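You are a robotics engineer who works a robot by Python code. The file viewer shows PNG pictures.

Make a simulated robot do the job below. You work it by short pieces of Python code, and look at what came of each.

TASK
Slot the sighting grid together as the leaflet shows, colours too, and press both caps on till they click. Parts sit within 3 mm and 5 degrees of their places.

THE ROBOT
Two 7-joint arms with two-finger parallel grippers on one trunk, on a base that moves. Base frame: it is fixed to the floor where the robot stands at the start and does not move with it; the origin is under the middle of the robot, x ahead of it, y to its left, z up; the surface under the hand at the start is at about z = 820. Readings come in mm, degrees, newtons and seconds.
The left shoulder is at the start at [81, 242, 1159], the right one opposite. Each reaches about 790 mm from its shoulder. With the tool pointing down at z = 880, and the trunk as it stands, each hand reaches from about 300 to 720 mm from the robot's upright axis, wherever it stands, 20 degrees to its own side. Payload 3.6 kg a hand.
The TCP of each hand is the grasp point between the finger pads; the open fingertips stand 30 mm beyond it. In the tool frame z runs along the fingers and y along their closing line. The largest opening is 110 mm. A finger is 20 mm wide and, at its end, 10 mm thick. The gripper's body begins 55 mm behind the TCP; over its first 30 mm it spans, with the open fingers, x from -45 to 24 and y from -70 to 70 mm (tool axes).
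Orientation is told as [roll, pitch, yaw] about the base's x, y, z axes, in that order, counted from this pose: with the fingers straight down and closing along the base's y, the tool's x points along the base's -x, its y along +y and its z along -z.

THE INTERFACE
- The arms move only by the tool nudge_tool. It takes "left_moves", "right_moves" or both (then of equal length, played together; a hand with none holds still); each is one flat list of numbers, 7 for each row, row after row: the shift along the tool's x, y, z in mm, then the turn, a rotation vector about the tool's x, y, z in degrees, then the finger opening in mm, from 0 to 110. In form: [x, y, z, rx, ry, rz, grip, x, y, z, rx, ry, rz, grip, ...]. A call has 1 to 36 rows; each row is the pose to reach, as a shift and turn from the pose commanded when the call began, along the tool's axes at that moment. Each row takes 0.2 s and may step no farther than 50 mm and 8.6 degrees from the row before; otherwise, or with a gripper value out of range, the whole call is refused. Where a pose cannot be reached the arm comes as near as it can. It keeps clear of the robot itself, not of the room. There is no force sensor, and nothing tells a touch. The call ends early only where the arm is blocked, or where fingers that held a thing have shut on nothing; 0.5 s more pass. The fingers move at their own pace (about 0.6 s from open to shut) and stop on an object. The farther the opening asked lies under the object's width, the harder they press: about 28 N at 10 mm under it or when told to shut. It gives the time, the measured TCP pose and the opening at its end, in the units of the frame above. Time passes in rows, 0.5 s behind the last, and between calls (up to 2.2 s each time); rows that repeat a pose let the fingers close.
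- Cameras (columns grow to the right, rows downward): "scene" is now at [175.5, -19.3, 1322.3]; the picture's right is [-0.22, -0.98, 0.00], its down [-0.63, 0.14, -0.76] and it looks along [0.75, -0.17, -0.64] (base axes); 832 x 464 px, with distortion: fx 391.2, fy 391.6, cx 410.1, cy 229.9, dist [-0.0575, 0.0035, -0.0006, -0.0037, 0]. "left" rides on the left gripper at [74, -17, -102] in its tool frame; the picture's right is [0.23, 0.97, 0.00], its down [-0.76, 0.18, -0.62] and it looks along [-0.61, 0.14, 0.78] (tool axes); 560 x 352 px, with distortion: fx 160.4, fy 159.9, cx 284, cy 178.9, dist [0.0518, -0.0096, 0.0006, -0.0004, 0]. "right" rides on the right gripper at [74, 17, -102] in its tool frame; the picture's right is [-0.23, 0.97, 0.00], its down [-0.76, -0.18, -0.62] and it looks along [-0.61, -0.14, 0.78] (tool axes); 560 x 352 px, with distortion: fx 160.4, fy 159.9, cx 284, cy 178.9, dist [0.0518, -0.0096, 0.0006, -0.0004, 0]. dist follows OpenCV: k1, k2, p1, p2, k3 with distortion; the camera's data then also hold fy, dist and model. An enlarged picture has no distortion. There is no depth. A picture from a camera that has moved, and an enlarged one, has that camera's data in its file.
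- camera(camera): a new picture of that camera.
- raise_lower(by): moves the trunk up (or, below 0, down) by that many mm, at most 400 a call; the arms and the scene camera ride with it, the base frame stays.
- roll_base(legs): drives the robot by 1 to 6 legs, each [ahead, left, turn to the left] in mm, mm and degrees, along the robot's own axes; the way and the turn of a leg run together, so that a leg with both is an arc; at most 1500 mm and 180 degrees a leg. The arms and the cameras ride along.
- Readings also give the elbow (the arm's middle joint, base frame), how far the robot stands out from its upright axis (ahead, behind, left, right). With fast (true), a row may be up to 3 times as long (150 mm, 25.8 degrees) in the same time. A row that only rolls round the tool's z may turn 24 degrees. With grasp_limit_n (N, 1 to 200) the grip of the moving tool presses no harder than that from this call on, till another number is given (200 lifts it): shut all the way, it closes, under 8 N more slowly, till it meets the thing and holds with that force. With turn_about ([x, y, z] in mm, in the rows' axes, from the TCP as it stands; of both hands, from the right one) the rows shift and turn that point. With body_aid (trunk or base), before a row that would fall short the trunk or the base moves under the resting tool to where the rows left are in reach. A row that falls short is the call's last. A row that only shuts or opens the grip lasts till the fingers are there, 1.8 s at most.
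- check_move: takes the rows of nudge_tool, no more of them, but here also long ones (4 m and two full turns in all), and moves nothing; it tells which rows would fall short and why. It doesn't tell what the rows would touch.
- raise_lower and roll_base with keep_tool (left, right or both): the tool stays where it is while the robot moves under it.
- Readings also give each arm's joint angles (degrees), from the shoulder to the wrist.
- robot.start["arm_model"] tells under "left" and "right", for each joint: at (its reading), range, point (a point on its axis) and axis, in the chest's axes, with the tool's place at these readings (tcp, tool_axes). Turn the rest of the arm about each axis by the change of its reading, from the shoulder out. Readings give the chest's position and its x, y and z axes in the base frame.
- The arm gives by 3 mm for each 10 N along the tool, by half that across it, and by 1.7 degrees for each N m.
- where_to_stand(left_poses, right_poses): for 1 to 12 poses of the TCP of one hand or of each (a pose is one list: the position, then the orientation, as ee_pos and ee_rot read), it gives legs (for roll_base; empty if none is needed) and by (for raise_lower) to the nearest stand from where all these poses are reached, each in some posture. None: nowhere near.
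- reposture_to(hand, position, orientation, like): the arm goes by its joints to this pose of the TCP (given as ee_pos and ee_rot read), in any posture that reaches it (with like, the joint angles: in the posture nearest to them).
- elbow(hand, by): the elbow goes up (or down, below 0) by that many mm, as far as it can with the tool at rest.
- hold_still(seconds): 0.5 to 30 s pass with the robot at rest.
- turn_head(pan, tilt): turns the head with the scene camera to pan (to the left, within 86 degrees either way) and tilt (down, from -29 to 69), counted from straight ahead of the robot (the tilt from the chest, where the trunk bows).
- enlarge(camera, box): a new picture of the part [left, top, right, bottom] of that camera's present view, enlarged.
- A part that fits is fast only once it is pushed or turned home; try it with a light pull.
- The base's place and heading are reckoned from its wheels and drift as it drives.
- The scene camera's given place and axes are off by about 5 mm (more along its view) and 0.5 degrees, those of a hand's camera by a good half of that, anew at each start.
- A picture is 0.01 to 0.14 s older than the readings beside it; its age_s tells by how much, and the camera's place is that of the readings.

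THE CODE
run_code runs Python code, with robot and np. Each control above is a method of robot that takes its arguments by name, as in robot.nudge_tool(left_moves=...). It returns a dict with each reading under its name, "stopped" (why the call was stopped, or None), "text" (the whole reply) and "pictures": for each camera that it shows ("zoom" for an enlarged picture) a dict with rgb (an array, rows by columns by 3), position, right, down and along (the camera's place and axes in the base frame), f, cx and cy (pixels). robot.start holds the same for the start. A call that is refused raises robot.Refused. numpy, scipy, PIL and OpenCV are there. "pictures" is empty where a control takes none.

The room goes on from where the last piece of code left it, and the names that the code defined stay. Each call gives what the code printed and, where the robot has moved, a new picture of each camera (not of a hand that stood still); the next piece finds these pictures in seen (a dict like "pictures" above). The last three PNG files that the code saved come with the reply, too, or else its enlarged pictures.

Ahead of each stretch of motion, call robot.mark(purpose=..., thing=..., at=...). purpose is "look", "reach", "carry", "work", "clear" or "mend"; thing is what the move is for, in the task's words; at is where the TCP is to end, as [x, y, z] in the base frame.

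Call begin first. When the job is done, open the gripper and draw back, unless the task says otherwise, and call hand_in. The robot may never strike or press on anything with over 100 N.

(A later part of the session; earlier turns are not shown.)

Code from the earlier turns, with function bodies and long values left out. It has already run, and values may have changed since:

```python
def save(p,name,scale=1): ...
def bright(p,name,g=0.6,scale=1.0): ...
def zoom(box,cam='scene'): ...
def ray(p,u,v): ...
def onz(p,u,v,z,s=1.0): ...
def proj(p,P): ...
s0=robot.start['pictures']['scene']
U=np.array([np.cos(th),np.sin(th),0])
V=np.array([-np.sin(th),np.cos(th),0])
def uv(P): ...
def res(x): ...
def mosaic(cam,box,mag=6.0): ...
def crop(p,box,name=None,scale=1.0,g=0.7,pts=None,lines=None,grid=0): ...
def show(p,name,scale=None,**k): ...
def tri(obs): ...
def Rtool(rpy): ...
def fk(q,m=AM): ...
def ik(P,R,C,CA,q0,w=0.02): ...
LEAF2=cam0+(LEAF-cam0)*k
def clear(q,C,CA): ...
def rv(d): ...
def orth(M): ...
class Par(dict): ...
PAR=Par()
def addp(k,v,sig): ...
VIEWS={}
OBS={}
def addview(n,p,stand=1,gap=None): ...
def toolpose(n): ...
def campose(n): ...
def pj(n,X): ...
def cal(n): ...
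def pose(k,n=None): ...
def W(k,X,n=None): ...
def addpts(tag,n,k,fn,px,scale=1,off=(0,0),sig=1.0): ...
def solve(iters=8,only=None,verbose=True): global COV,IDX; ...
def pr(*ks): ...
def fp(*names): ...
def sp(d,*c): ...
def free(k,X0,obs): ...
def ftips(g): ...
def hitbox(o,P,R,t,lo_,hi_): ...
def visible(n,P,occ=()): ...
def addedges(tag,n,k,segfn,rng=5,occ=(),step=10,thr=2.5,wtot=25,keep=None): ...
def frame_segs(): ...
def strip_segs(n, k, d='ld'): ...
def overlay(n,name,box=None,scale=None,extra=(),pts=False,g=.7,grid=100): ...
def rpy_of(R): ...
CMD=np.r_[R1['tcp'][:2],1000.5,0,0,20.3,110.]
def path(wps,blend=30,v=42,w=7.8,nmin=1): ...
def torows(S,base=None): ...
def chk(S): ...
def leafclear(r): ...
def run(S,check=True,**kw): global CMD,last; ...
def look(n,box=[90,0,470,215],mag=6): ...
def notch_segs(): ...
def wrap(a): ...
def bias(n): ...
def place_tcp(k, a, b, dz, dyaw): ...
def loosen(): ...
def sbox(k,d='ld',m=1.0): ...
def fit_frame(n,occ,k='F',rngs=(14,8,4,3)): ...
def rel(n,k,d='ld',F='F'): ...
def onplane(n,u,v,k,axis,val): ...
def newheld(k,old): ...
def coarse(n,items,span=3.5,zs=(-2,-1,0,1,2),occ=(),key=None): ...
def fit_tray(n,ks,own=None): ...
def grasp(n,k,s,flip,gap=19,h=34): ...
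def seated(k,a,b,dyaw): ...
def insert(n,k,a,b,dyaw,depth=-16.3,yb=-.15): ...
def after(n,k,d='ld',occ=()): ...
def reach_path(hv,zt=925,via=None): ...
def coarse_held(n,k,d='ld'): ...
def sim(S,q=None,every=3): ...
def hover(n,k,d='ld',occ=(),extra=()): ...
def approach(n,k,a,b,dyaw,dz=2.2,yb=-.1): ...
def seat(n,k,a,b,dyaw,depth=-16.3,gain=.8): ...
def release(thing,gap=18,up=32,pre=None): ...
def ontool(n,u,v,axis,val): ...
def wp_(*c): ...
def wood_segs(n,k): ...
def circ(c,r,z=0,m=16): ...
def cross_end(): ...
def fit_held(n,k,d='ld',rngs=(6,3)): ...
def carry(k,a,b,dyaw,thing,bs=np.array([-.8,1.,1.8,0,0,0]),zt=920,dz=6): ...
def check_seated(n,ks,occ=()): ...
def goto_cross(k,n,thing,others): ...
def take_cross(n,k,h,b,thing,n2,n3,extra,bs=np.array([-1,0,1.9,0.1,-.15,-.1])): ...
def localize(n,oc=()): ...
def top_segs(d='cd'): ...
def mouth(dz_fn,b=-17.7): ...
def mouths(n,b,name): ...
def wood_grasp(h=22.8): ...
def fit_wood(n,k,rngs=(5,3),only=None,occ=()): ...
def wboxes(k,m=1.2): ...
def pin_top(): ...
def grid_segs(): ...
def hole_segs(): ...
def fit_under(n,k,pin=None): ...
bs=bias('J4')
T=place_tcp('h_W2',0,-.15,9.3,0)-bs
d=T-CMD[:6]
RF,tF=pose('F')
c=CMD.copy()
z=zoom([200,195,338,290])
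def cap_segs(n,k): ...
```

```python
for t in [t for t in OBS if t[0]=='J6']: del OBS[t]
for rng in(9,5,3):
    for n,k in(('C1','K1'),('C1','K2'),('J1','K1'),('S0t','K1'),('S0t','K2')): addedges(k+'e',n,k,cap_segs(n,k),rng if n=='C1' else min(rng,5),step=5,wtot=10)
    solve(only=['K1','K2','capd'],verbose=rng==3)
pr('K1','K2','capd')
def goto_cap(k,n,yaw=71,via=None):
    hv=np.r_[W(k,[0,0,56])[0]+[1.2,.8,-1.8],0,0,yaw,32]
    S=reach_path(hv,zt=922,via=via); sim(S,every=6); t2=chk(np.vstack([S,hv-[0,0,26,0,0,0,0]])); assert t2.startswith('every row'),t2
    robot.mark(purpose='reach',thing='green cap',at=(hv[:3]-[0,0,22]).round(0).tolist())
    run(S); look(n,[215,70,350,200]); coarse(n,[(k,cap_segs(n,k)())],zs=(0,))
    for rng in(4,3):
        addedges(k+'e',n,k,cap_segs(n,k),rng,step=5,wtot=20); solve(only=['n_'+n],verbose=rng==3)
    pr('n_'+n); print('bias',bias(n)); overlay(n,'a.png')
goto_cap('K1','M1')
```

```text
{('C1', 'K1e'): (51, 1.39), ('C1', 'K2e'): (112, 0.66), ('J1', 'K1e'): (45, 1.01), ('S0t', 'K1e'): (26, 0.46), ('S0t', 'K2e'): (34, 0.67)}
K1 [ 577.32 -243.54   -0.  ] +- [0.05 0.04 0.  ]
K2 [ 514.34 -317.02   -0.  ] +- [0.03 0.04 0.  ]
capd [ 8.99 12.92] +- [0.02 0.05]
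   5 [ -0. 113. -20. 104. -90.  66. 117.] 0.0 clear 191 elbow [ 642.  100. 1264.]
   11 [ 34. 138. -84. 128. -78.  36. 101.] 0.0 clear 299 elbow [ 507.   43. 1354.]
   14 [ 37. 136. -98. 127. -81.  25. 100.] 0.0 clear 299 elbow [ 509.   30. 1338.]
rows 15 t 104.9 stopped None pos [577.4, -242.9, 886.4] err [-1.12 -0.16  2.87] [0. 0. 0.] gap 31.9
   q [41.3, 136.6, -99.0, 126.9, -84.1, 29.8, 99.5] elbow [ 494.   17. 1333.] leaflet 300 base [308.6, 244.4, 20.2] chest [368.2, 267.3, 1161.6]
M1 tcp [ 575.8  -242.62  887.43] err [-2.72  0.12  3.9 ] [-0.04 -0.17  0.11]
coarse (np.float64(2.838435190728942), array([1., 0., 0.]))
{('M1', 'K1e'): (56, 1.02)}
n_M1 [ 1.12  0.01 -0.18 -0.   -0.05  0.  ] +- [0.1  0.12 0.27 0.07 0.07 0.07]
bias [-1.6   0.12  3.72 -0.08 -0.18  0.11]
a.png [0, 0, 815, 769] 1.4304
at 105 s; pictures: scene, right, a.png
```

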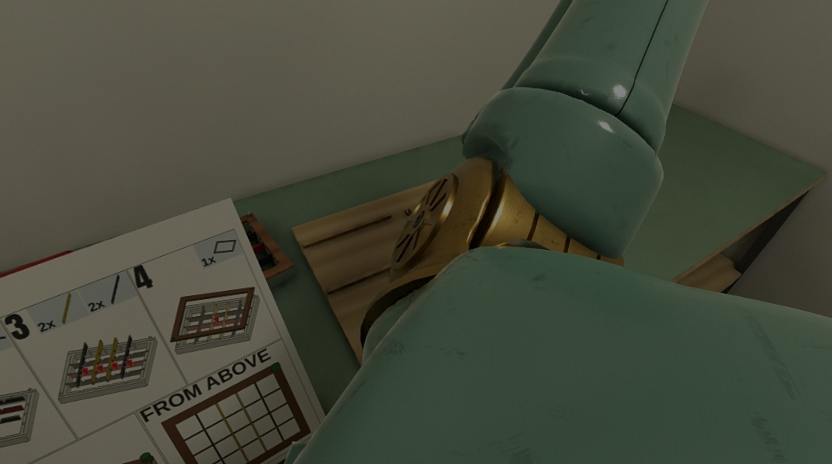

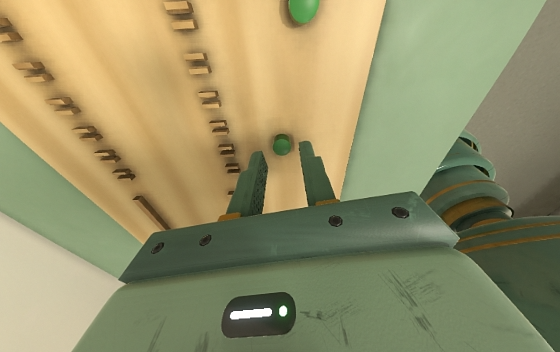

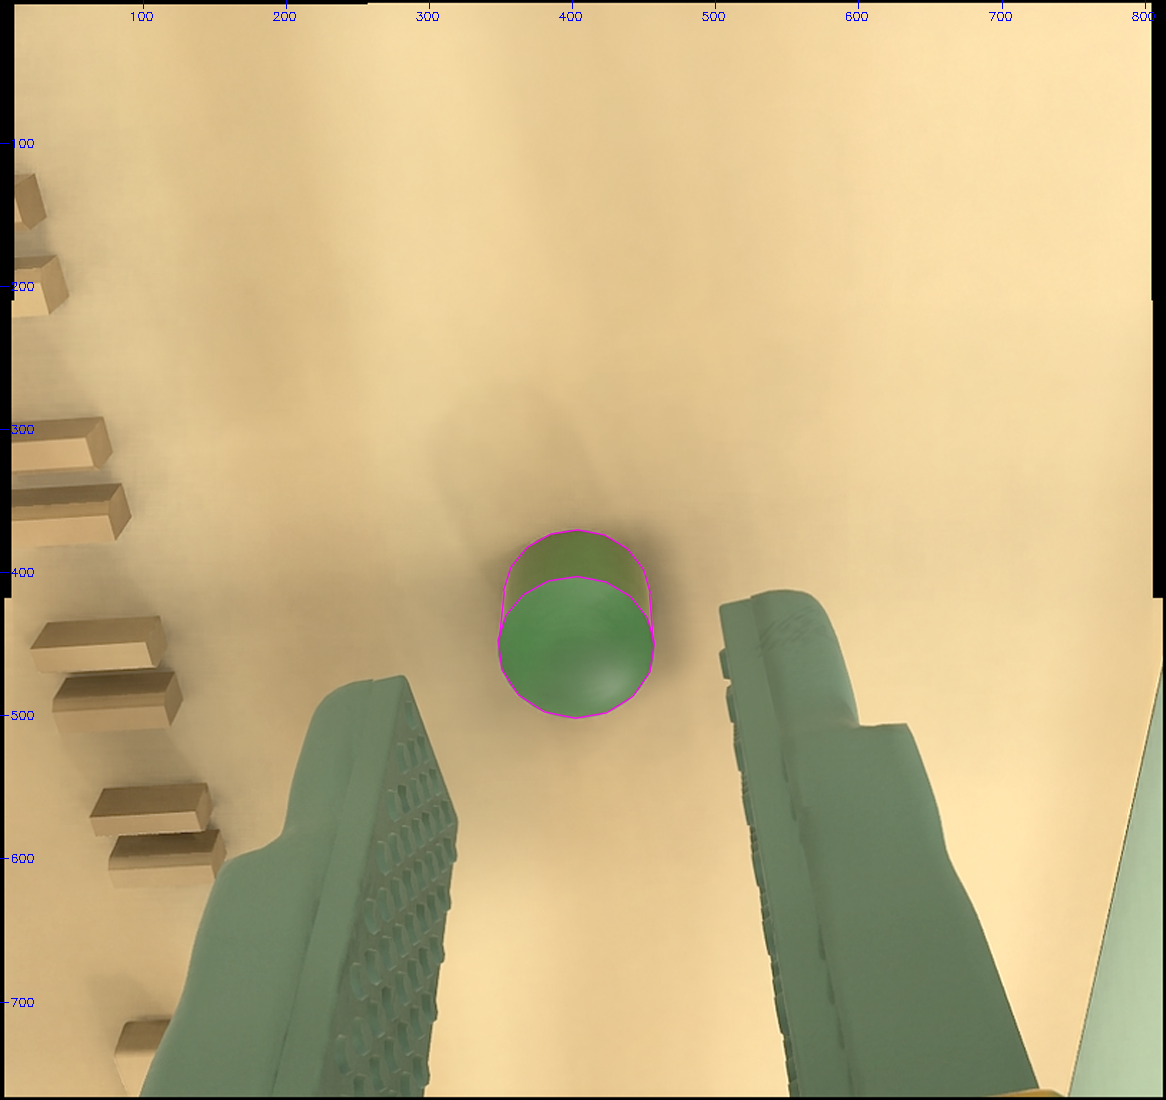

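```python
def take_cap(n,k,h,n2):
    g=np.r_[W(k,[0,0,34.5])[0],0,0,CMD[5]]-np.r_[bias(n)[:5],0]; d=g-CMD[:6]
    r=run(np.array([np.r_[CMD[:6]+d*np.array([a,a,b,a,a,a]),28] for a,b in((.5,.15),(1,.5),(1,.85),(1,1))]+[np.r_[g,0]])); assert 14<r['right_finger_gap']<19
    look(n2,[235,110,335,200]); addp(h,[0,0,-34,0,0,0],[2,.15,1.5,.3,.3,1e-3]); fit_cap(n2,h); pr(h); overlay(n2,'b.png',scale=2)
def fit_cap(n,h,rngs=(12,7,4,3)):
    for rng in rngs:
        addedges(h+'e',n,h,cap_segs(n,h),rng,step=5,wtot=20); solve(only=[h],verbose=[n] if rng==3 else False)
take_cap('M1','K1','h_K1','M2')
T=place_tcp('h_K1',-80,98,19,90); print(T,uv(T[:3]))
via=800*U+330*V
S=path([np.r_[CMD[:2],915,CMD[3:]],np.r_[via[:2],930,CMD[3:]],np.r_[T[:2],925,T[3:],0],np.r_[T,0]],blend=[25,120,14],v=38)
q=sim(np.vstack([S,S[-1]-[0,0,24,0,0,0,0]]),every=4); print(chk(np.vstack([S,S[-1]-[0,0,24,0,0,0,0]])))
S1b=mosaic('scene',[0,180,260,300],3); addview('S2',S1b,1); show(S1b,'c.png',1.5,grid=100);
```

```text
rows 5 t 106.6 stopped None pos [577.6, -244.4, 860.8] err [-1.31 -0.73  0.69] [0.22 0.22 0.1 ] gap 16.9
   q [39.5, 131.5, -100.6, 124.9, -88.3, 25.8, 106.3] elbow [ 519.   21. 1315.] leaflet 300 base [308.7, 244.4, 20.2] chest [368.2, 267.2, 1161.6]
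M2 tcp [ 579.25 -243.81  860.98] err [ 0.33 -0.14  0.87] [0.37 0.04 0.11]
{('M2', 'h_K1e'): (31, 0.23)}
h_K1 [ -0.07  -0.05 -31.54  -0.08   0.1    0.  ] +- [0.18 0.08 0.3  0.25 0.2  0.  ]
b.png [0, 0, 609, 538] 2
[905.3  118.27 894.42   0.08  -0.1   70.86] [746.57 525.54 894.42]
   3 [ 36. 136. -82. 129. -84.  39. 107.] 0.0 clear 288 elbow [ 510.   37. 1345.]
   7 [ 22. 121. -48. 121. -91.  57. 123.] 0.0 clear 183 elbow [ 594.   65. 1301.]
   11 [-22. 118.   5. 107. -90.  66. 132.] 0.0 clear 127 elbow [ 666.  155. 1272.]
   15 [-45. 137.  29.  98. -82.  64. 145.] 0.0 clear 103 elbow [ 685.  280. 1273.]
   18 [-53. 142.  26.  94. -78.  53. 148.] 0.0 clear 94 elbow [ 687.  317. 1253.]
every row is in reach
c.png size 904 501 scale 1.5
at 107 s; pictures: scene, right, b.png, c.png
```

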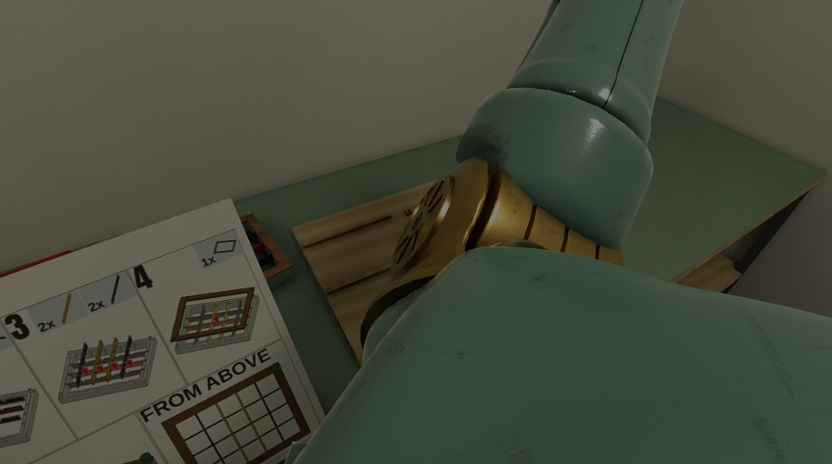

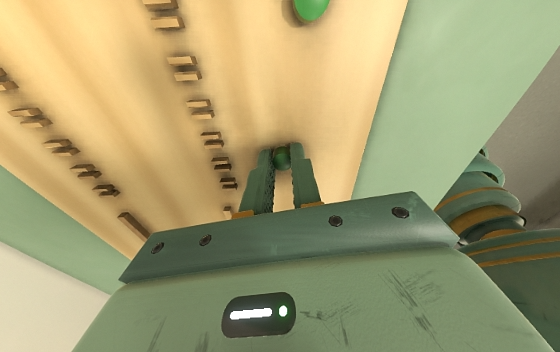

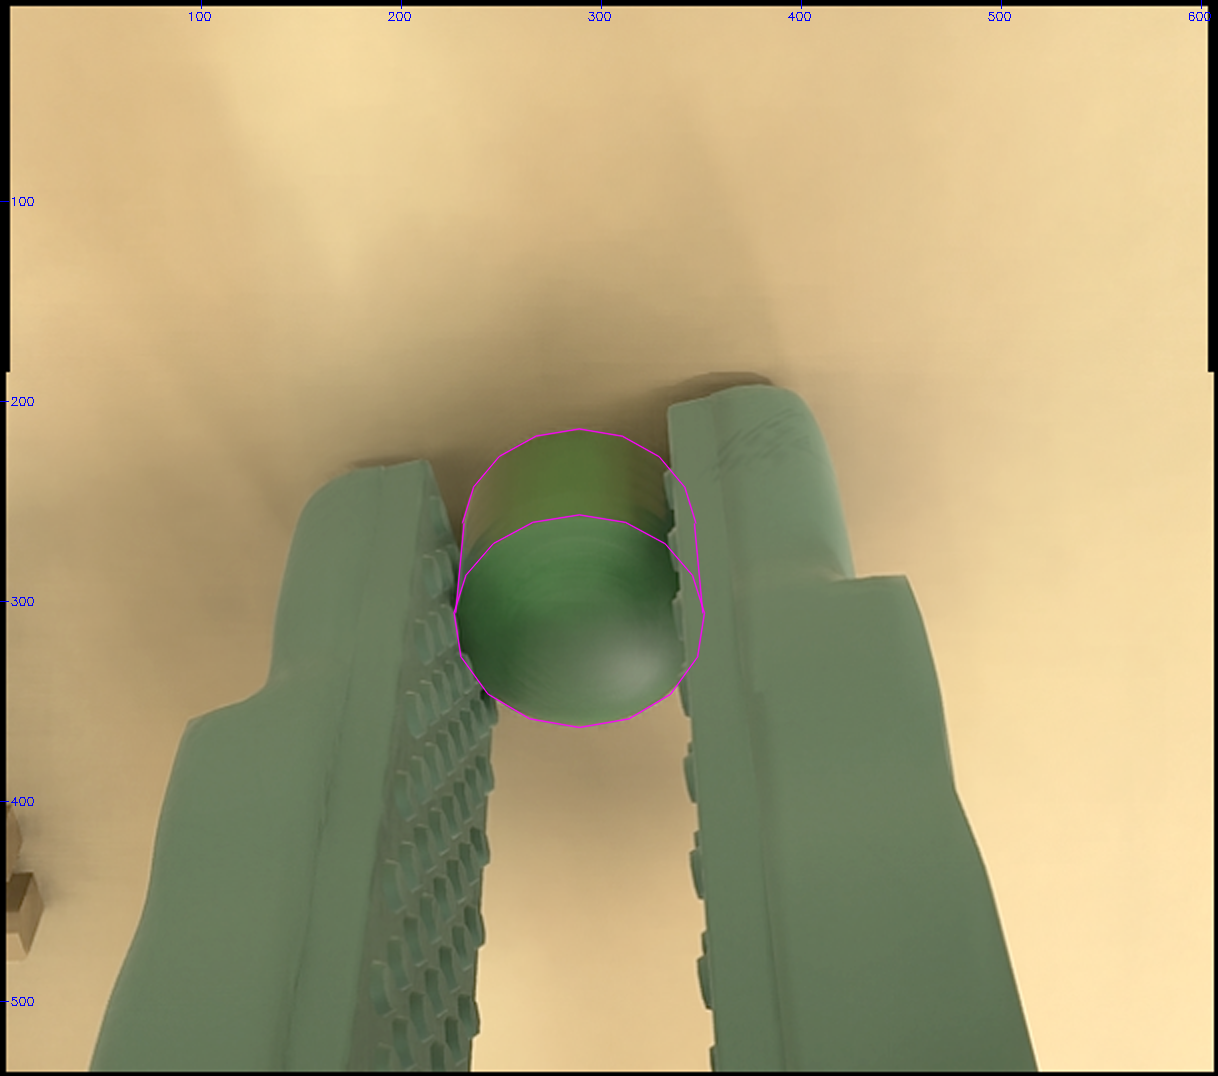

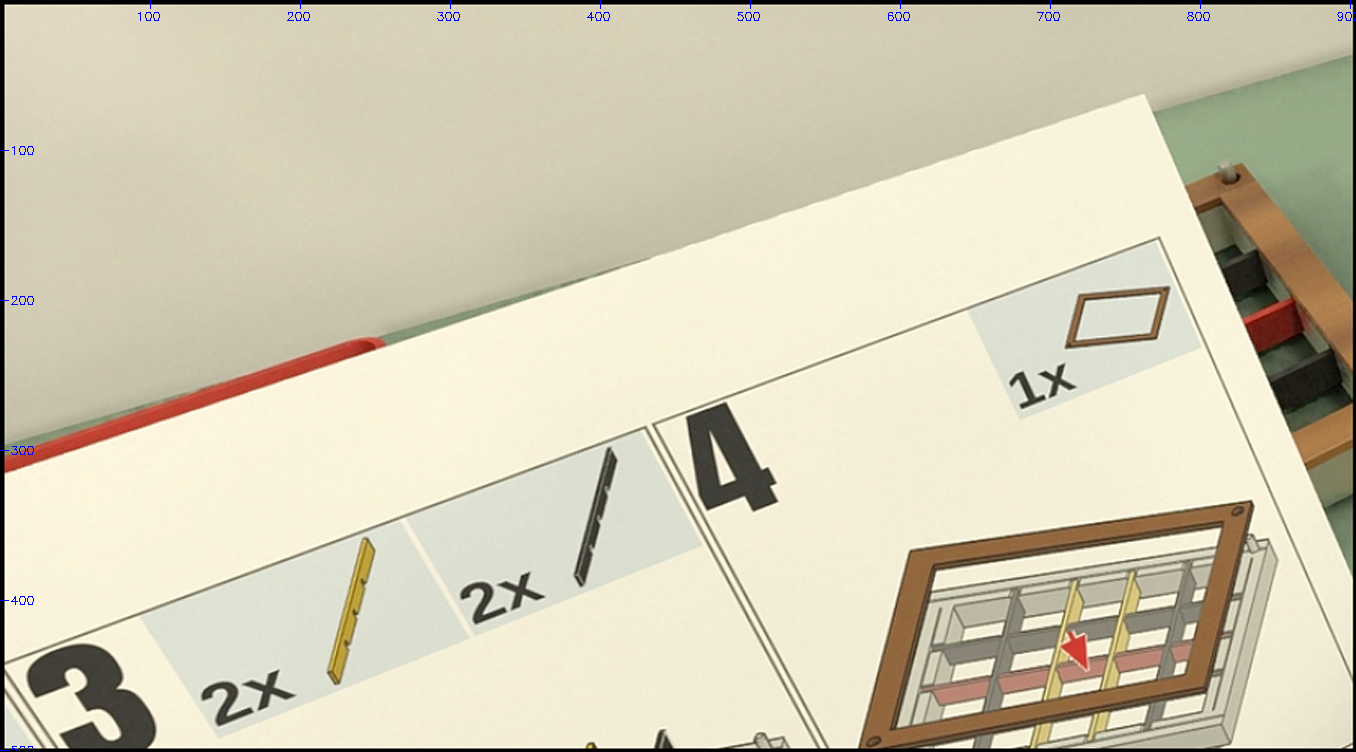

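```python
print('leaflet corner',[uv(x) if i==0 else x for i,x in enumerate(tri([(s0,283,114),(cal('S2'),1144,94,1.5)]))],uv(LEAF2[2]))
T[3:5]=0; T-=np.array([-.8,1.2,1.5,0,-.15,0])
S=path([np.r_[CMD[:2],915,CMD[3:]],np.r_[via[:2],930,CMD[3:]],np.r_[T[:2],925,T[3:],0],np.r_[T,0]],blend=[25,120,14],v=38)
robot.mark(purpose='carry',thing='green cap',at=(T[:3]-[0,0,13]).round(0).tolist())
run(S)
M3=look('M3',[30,0,400,215]); fit_cap('M3','h_K1',(4,3)); pr('h_K1')
def pinL(): return circ([-80,98],2,13.1,8)+circ([-80,98],3,4.2,12)
overlay('M3','a.png',extra=[('PW',wood_segs('M3','PW')()),('F',grid_segs()+pinL())]);
```

```text
leaflet corner [array([ 631.08,  377.17, 1094.21]), array([3.38, 3.38])] [ 656.83  396.91 1077.71]
rows 18 t 110.6 stopped None pos [904.7, 117.2, 894.7] err [-1.4   0.13  1.78] [ 0.1   0.05 -0.06] gap 16.9
   q [-51.1, 138.2, 30.9, 95.6, -83.7, 61.0, 147.5] elbow [ 690.  294. 1252.] leaflet 100 base [308.6, 244.4, 20.2] chest [368.8, 268.5, 1161.5]
M3 tcp [903.91 117.36 895.66] err [-2.19  0.29  2.75] [ 0.18 -0.01 -0.06]
{('M3', 'h_K1e'): (32, 1.0)}
h_K1 [ -0.19  -0.05 -31.56  -0.1    0.12  -0.  ] +- [0.15 0.07 0.25 0.23 0.18 0.  ]
a.png [0, 0, 2141, 1247] 0.6539
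at 111 s; pictures: scene, right, a.png
```

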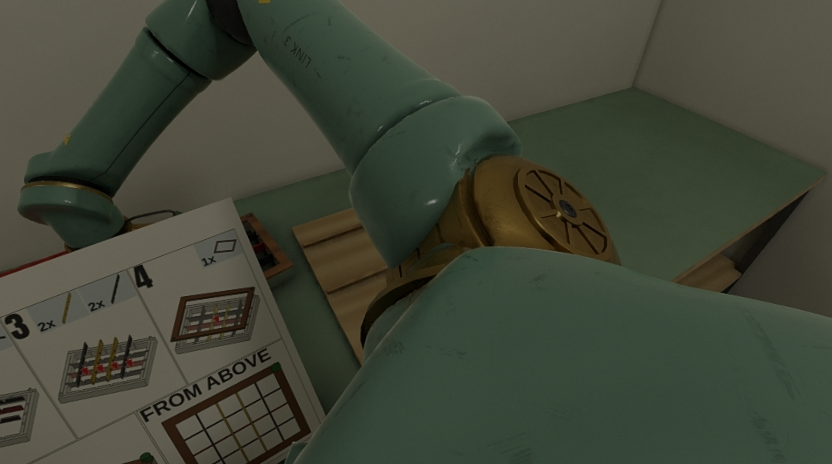

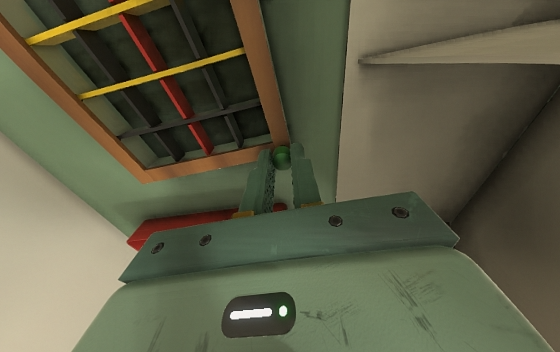

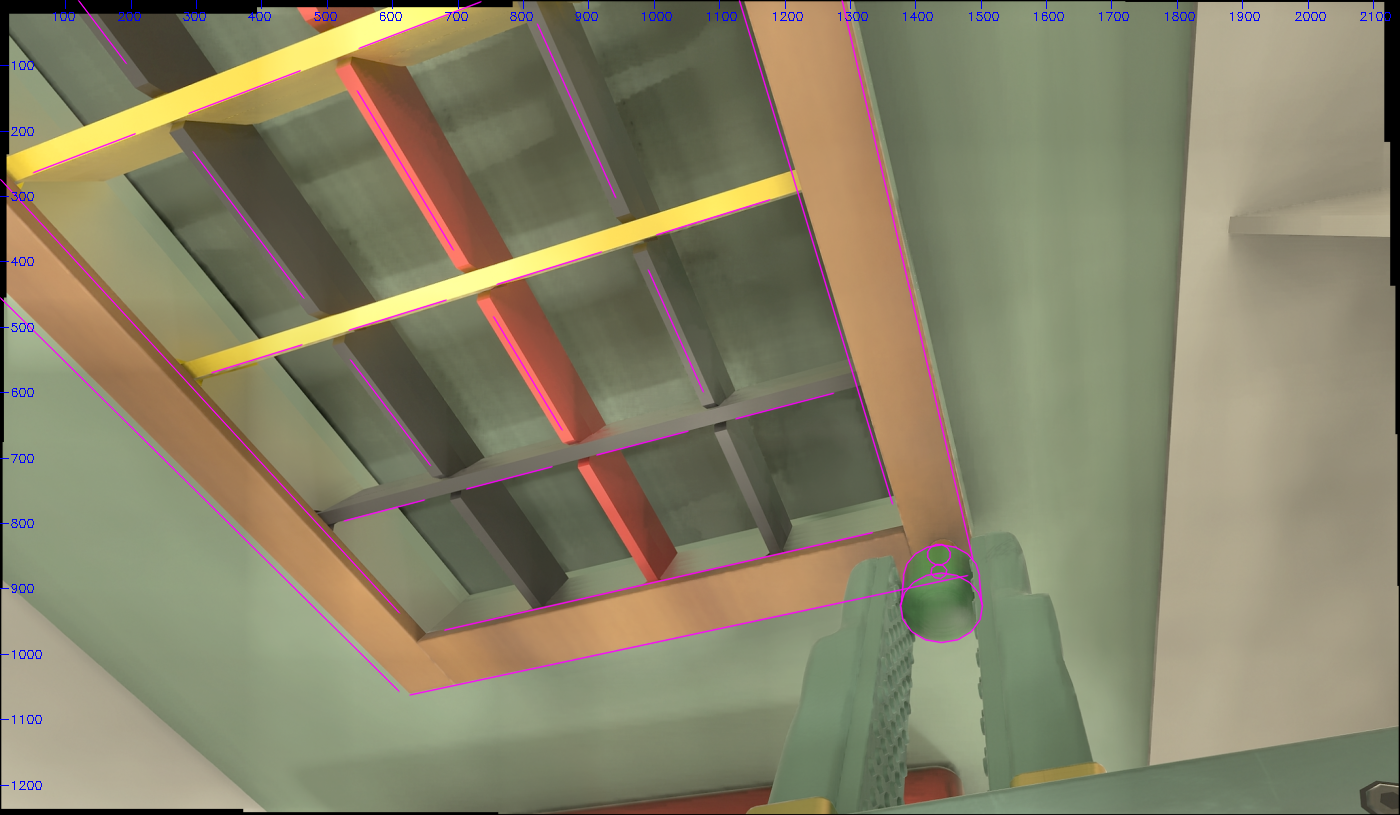

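```python
RF,tF=pose('F')
addp('grid',[53.65,17.65,-17.9,-54,35.8,0,-35.95,-.2],[.15]*7+[.3])
def grid_segs():
    S=[]; g=PAR['grid']; z=g[7]
    for s in(1.5,-1.5):
        for b in g[:4]:
            for a0 in(-54,-18,18,54): S+=[[[a0-12,b+s,z],[a0+12,b+s,z]]]
        for a in g[4:7]:
            for b0 in(-72,-36,0,36,72): S+=[[[a+s,b0-12,z],[a+s,b0+12,z]]]
    return S
addp('PW',np.r_[tF+RF@[-.3,-.25,4.2],0,0,PAR['F'][2]-.1],[.6,.6,.3,.05,.05,.3])
def loc_done(n,rngs=(6,4,3),pin=False,first=True,free=()):
    if first: coarse(n,[('PW',wood_segs(n,'PW')()),('F',grid_segs())])
    for rng in rngs:
        addedges('grid',n,'F',grid_segs,rng,occ=wboxes('PW'),wtot=20,step=16); addedges('PWe',n,'PW',wood_segs(n,'PW'),rng,wtot=15,step=14)
        if pin: addedges('pin',n,'F',pin_top,rng,step=3,thr=1.5,wtot=8)
        solve(only=['n_'+n]+list(free),verbose=[n] if rng==3 else False)
loc_done('J6',pin=True,first=False,free=['PW']); loc_done('M3',free=['PW','grid','n_J6'])
print((W('PW',[[80,-98,-4.2],[-80,98,-4.2]])-tF)@RF); pr('grid','n_M3')
def caprel(n,h): e=(W(h,[[0,0,0],[0,0,13]],n)-tF)@RF; print('cap rim centre',e[0],'top',e[1],'bias',bias(n)); return e[0]
caprel('M3','h_K1'); overlay('M3','a.png',extra=[('F',pinL())]); overlay('M3','b.png',[1340,780,1540,1000],4,extra=[('PW',circ([-80,98],3.8))]);
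```

```text
{('J6', 'grid'): (367, 0.83), ('J6', 'PWe'): (381, 1.15), ('J6', 'pin'): (12, 1.92)}
coarse (np.float64(3.1271756488958533), array([ 1.  , -0.25,  0.  ]))
{('M3', 'h_K1e'): (32, 1.0), ('M3', 'grid'): (422, 0.66), ('M3', 'PWe'): (318, 0.68)}
[[ 79.63 -98.43   0.06]
 [-80.07  97.81   0.12]]
grid [ 53.52  17.53 -17.96 -54.05  35.78  -0.2  -36.18  -0.66] +- [0.08 0.07 0.07 0.07 0.07 0.07 0.08 0.17]
n_M3 [ 0.89 -0.3  -0.23 -0.02 -0.01 -0.02] +- [0.11 0.1  0.21 0.05 0.05 0.03]
cap rim centre [-80.12  96.43  20.  ] top [-80.11  96.49  33.  ] bias [-1.3  -0.01  2.52  0.17  0.01 -0.08]
a.png [0, 0, 2141, 1247] 0.6539
b.png [1340, 780, 1540, 1000] 4
at 111 s; pictures: a.png, b.png
```

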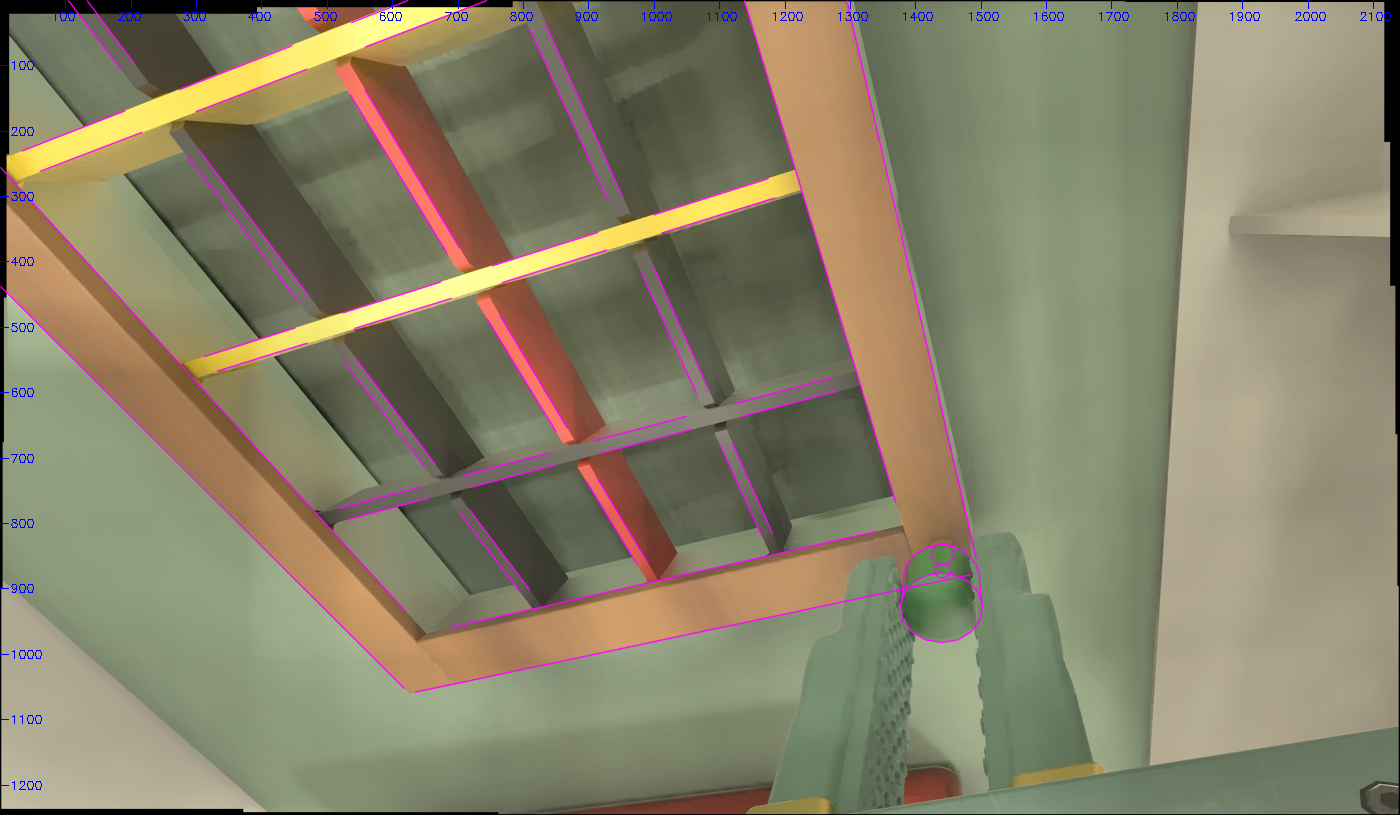

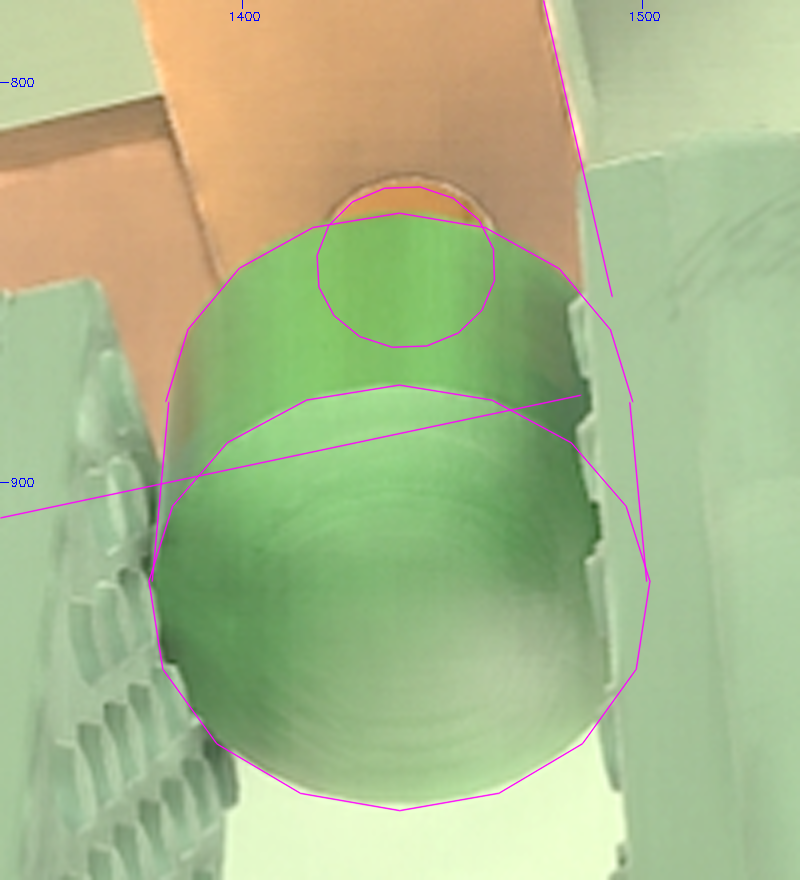

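```python
def cap_to(n,h,tgt,prof=((.8,.1),(1,.3),(1,.55),(1,.82),(1,1)),gain=1.):
    e=(W(h,[[0,0,0]],n)[0]-tF)@RF; dd=np.array(tgt)-e; dd[:2]*=gain; d=np.r_[RF@dd,0,0,0]; print('shift',dd)
    return run(np.array([np.r_[CMD[:6]+d*np.array([a,a,s,a,a,a]),0] for a,s in prof]))
def cap_look(n,h,hn,box=[60,0,345,200]):
    look(n,box); addp(hn,PAR[h],[.4,.15,1.5,.3,1,1e-3]); fit_cap(n,hn,(6,4,3)); pr(hn); loc_done(n); caprel(n,h); caprel(n,hn)
    overlay(n,'a.png'); c=pj(n,W(hn,[0,0,6],n))[0]; crop(VIEWS[n],[c[0]-150,c[1]-140,c[0]+150,c[1]+110],'b.png',3.5)
    for t in [t for t in OBS if t[0]==n]: del OBS[t]
cap_to('M3','h_K1',[-80,98,9.5]); cap_look('M4','h_K1','h_K1b')
```

```text
shift [  0.12   1.57 -10.5 ]
rows 5 t 111.8 stopped None pos [905.2, 117.7, 883.9] err [-1.53 -0.81  1.49] [0.2  0.05 0.04] gap 16.9
   q [-52.7, 138.6, 30.9, 95.0, -83.8, 59.4, 148.3] elbow [ 691.  300. 1249.] leaflet 98 base [308.7, 244.4, 20.2] chest [368.9, 268.5, 1161.5]
M4 tcp [905.2  118.35 885.97] err [-1.52 -0.16  3.56] [-0.02  0.03  0.04]
{('M4', 'h_K1be'): (32, 0.19)}
h_K1b [ -0.33  -0.05 -31.52  -0.17   0.12  -0.  ] +- [0.17 0.08 0.28 0.25 0.26 0.  ]
coarse (np.float64(3.21051925397763), array([-0.25, -0.5 , -2.  ]))
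{('M4', 'h_K1be'): (32, 0.19), ('M4', 'grid'): (408, 0.69), ('M4', 'PWe'): (279, 0.78)}
cap rim centre [-80.05  97.17   8.86] top [-80.05  97.23  21.86] bias [-1.65 -0.78  1.88  0.12  0.    0.01]
cap rim centre [-80.05  97.02   8.9 ] top [-80.06  97.09  21.9 ] bias [-1.65 -0.78  1.88  0.12  0.    0.01]
a.png [0, 0, 1659, 1158] 0.8439
at 112 s; pictures: scene, right, a.png, b.png
```

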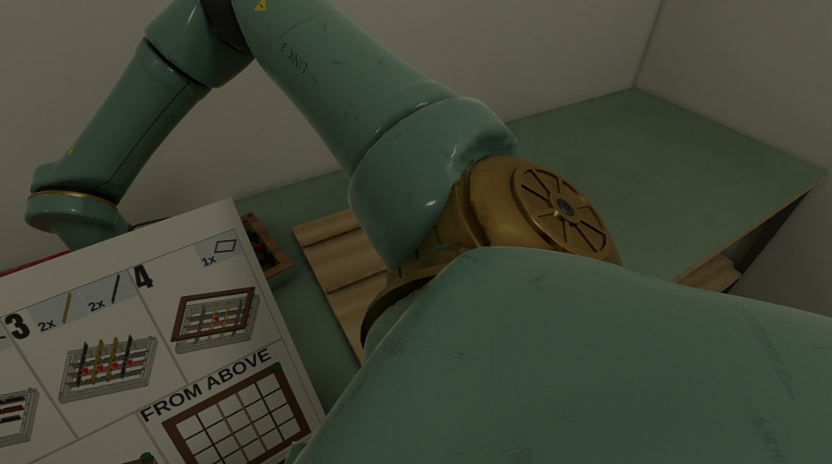

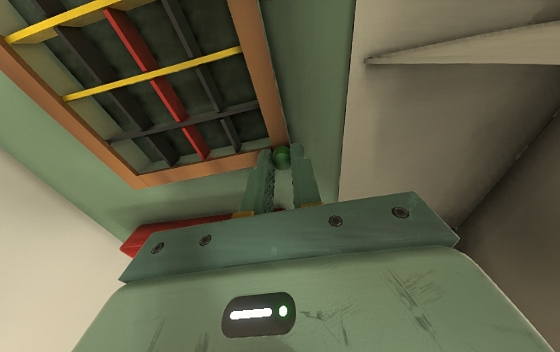

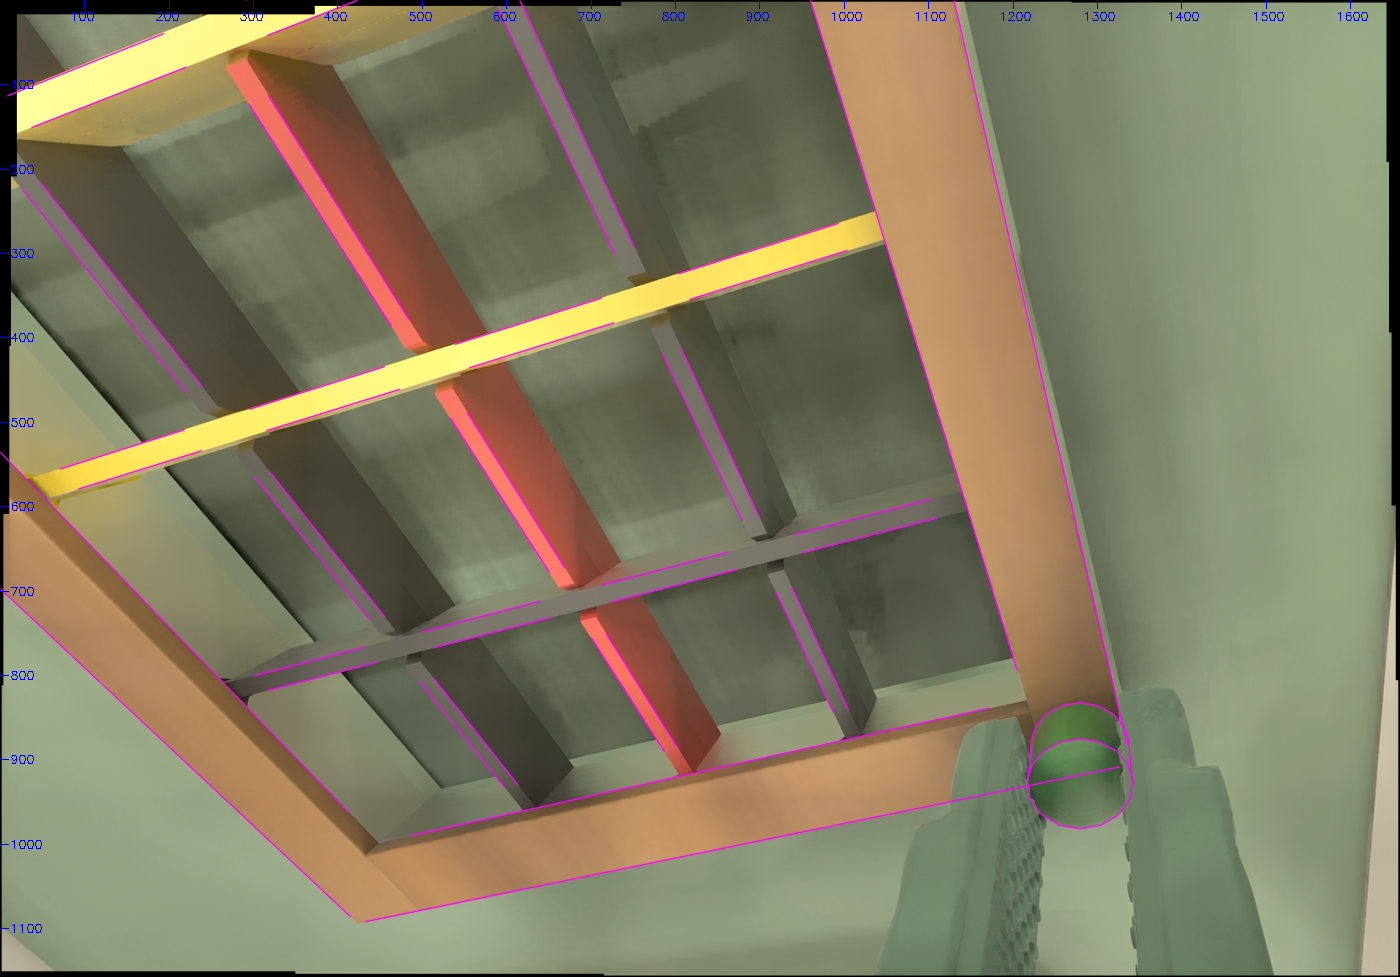

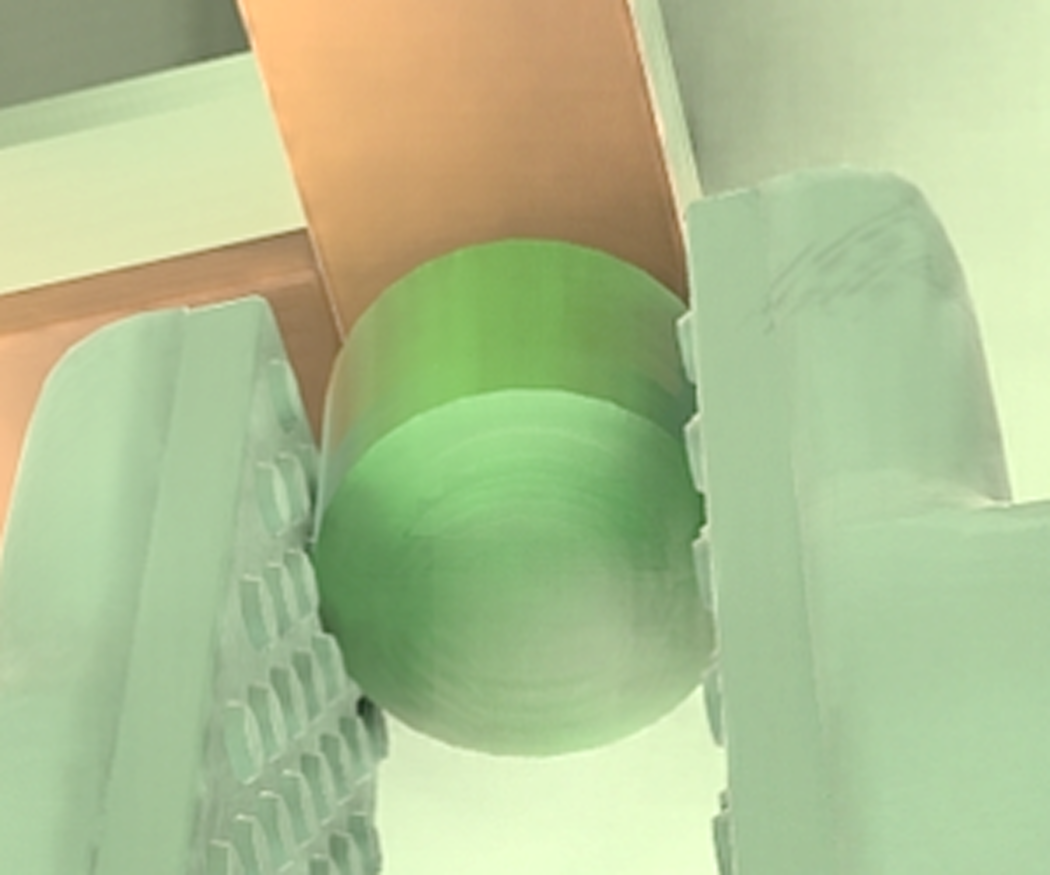

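```python
robot.mark(purpose='work',thing='green cap',at=W('F',[-80,98,35.7])[0].round(0).tolist())
Cfree=CMD.copy()
cap_to('M4','h_K1b',[-80,97.8,4.2-8],prof=((.8,.1),(1,.27),(1,.45),(1,.65),(1,.85),(1,1))); cap_look('M5','h_K1b','h_K1c')
```

```text
shift [  0.05   0.78 -12.7 ]
rows 6 t 113.2 stopped None pos [904.7, 118.2, 881.4] err [-2.33 -1.03 11.69] [-0.1   0.05 -0.26] gap 16.7
   q [-53.7, 139.1, 31.0, 94.2, -83.6, 59.0, 148.4] elbow [ 693.  304. 1246.] leaflet 95 base [308.6, 244.3, 20.2] chest [366.7, 268.6, 1161.4]
M5 tcp [905.54 118.62 881.46] err [-1.49 -0.6  11.75] [-0.15  0.07 -0.08]
{('M5', 'h_K1ce'): (30, 0.18)}
h_K1c [ -0.39  -0.05 -31.39  -0.13   0.16  -0.  ] +- [0.17 0.08 0.28 0.26 0.26 0.  ]
coarse (np.float64(3.191414941720943), array([-0.25, -0.5 , -1.  ]))
{('M5', 'h_K1ce'): (30, 0.18), ('M5', 'grid'): (414, 0.7), ('M5', 'PWe'): (277, 0.8)}
cap rim centre [-79.93  97.55   5.57] top [-79.98  97.63  18.57] bias [-1.75 -0.97 11.25 -0.06  0.08 -0.15]
cap rim centre [-79.93  97.5    5.7 ] top [-79.97  97.58  18.7 ] bias [-1.75 -0.97 11.25 -0.06  0.08 -0.15]
a.png [0, 0, 1659, 1158] 0.8439
at 113 s; pictures: scene, right, a.png, b.png
```

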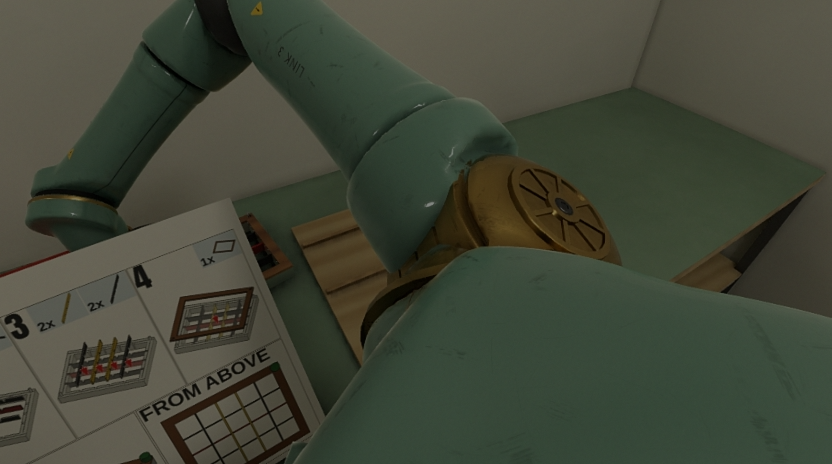

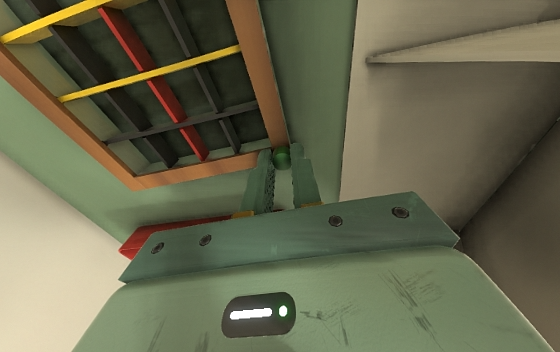

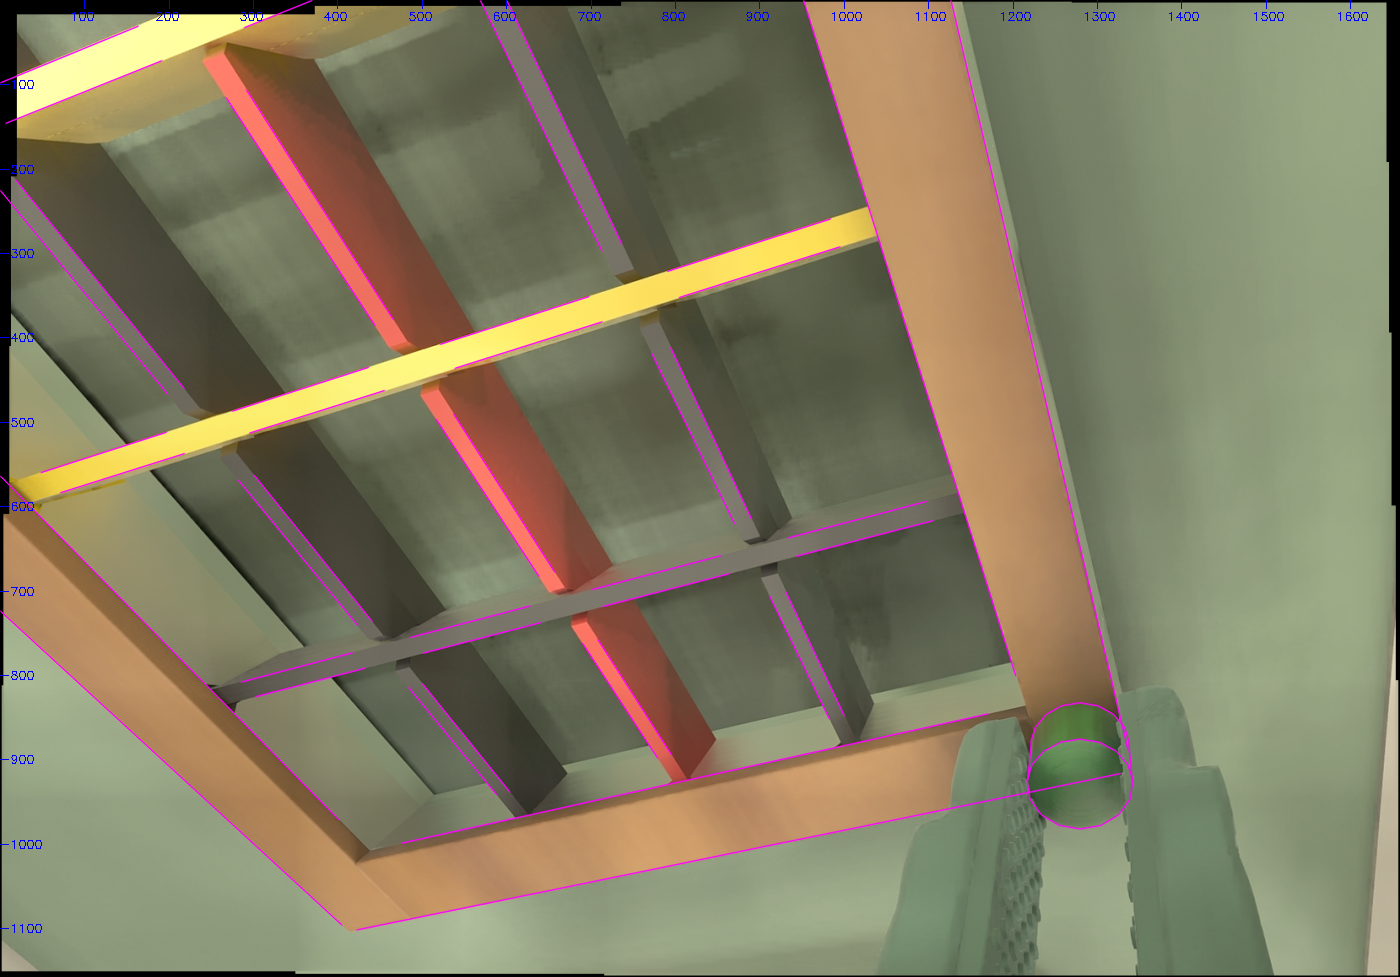

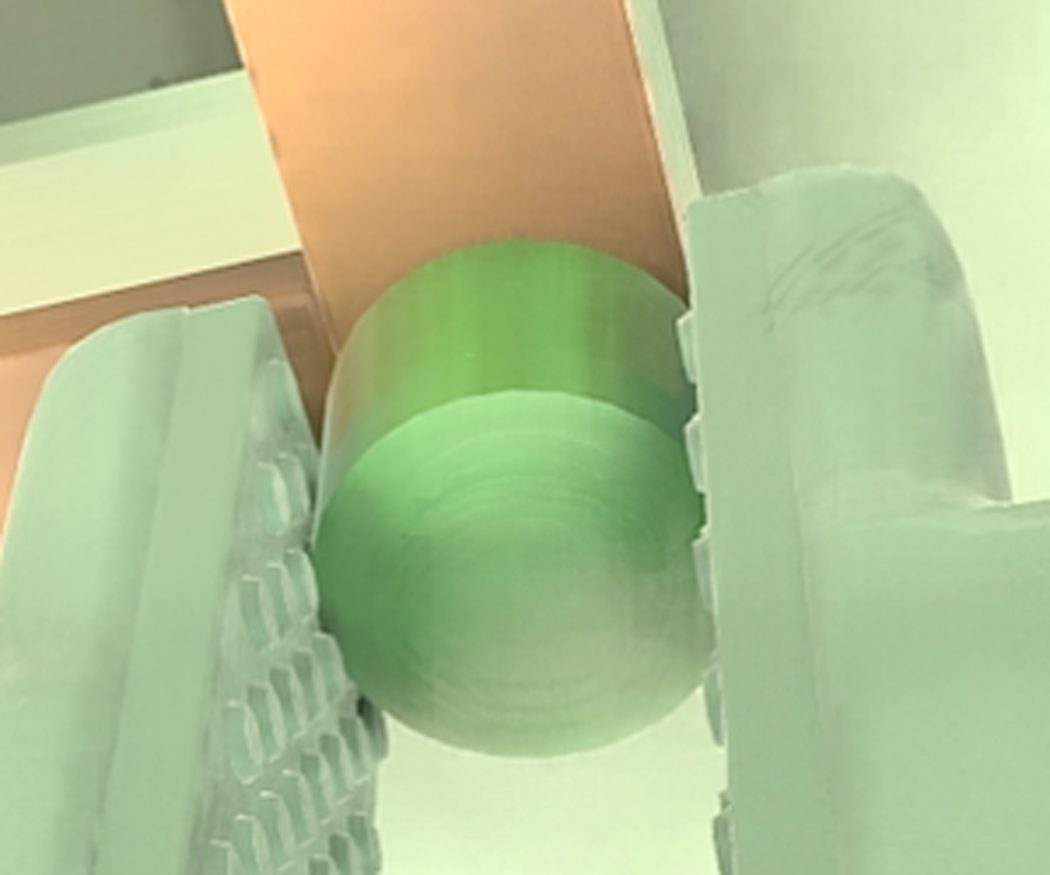

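```python
run(np.array([CMD-[0,0,z,0,0,0,0] for z in(2,4)])); cap_look('M6','h_K1c','h_K1d')
```

```text
rows 2 t 113.8 stopped None pos [904.7, 117.9, 878.5] err [-2.33 -1.33 12.79] [-0.1   0.05 -0.26] gap 16.7
   q [-54.0, 139.2, 31.0, 94.0, -83.6, 58.6, 148.6] elbow [ 693.  304. 1245.] leaflet 95 base [308.6, 244.4, 20.2] chest [366.3, 268.7, 1161.4]
M6 tcp [905.07 119.82 878.56] err [-1.96  0.6  12.85] [-0.   -0.04 -0.18]
{('M6', 'h_K1de'): (30, 0.25)}
h_K1d [ -0.76  -0.06 -29.44  -0.06   0.11  -0.  ] +- [0.17 0.08 0.27 0.26 0.26 0.  ]
coarse (np.float64(3.1374320328817), array([ 0.25, -1.25,  1.  ]))
{('M6', 'h_K1de'): (30, 0.25), ('M6', 'grid'): (410, 0.71), ('M6', 'PWe'): (276, 0.88)}
cap rim centre [-79.86  98.03   3.61] top [-79.92  98.09  16.61] bias [-1.55 -0.53 13.16 -0.11 -0.01 -0.18]
cap rim centre [-79.86  97.65   5.56] top [-79.9   97.71  18.56] bias [-1.55 -0.53 13.16 -0.11 -0.01 -0.18]
a.png [0, 0, 1659, 1158] 0.8439
at 114 s; pictures: scene, a.png, b.png
```

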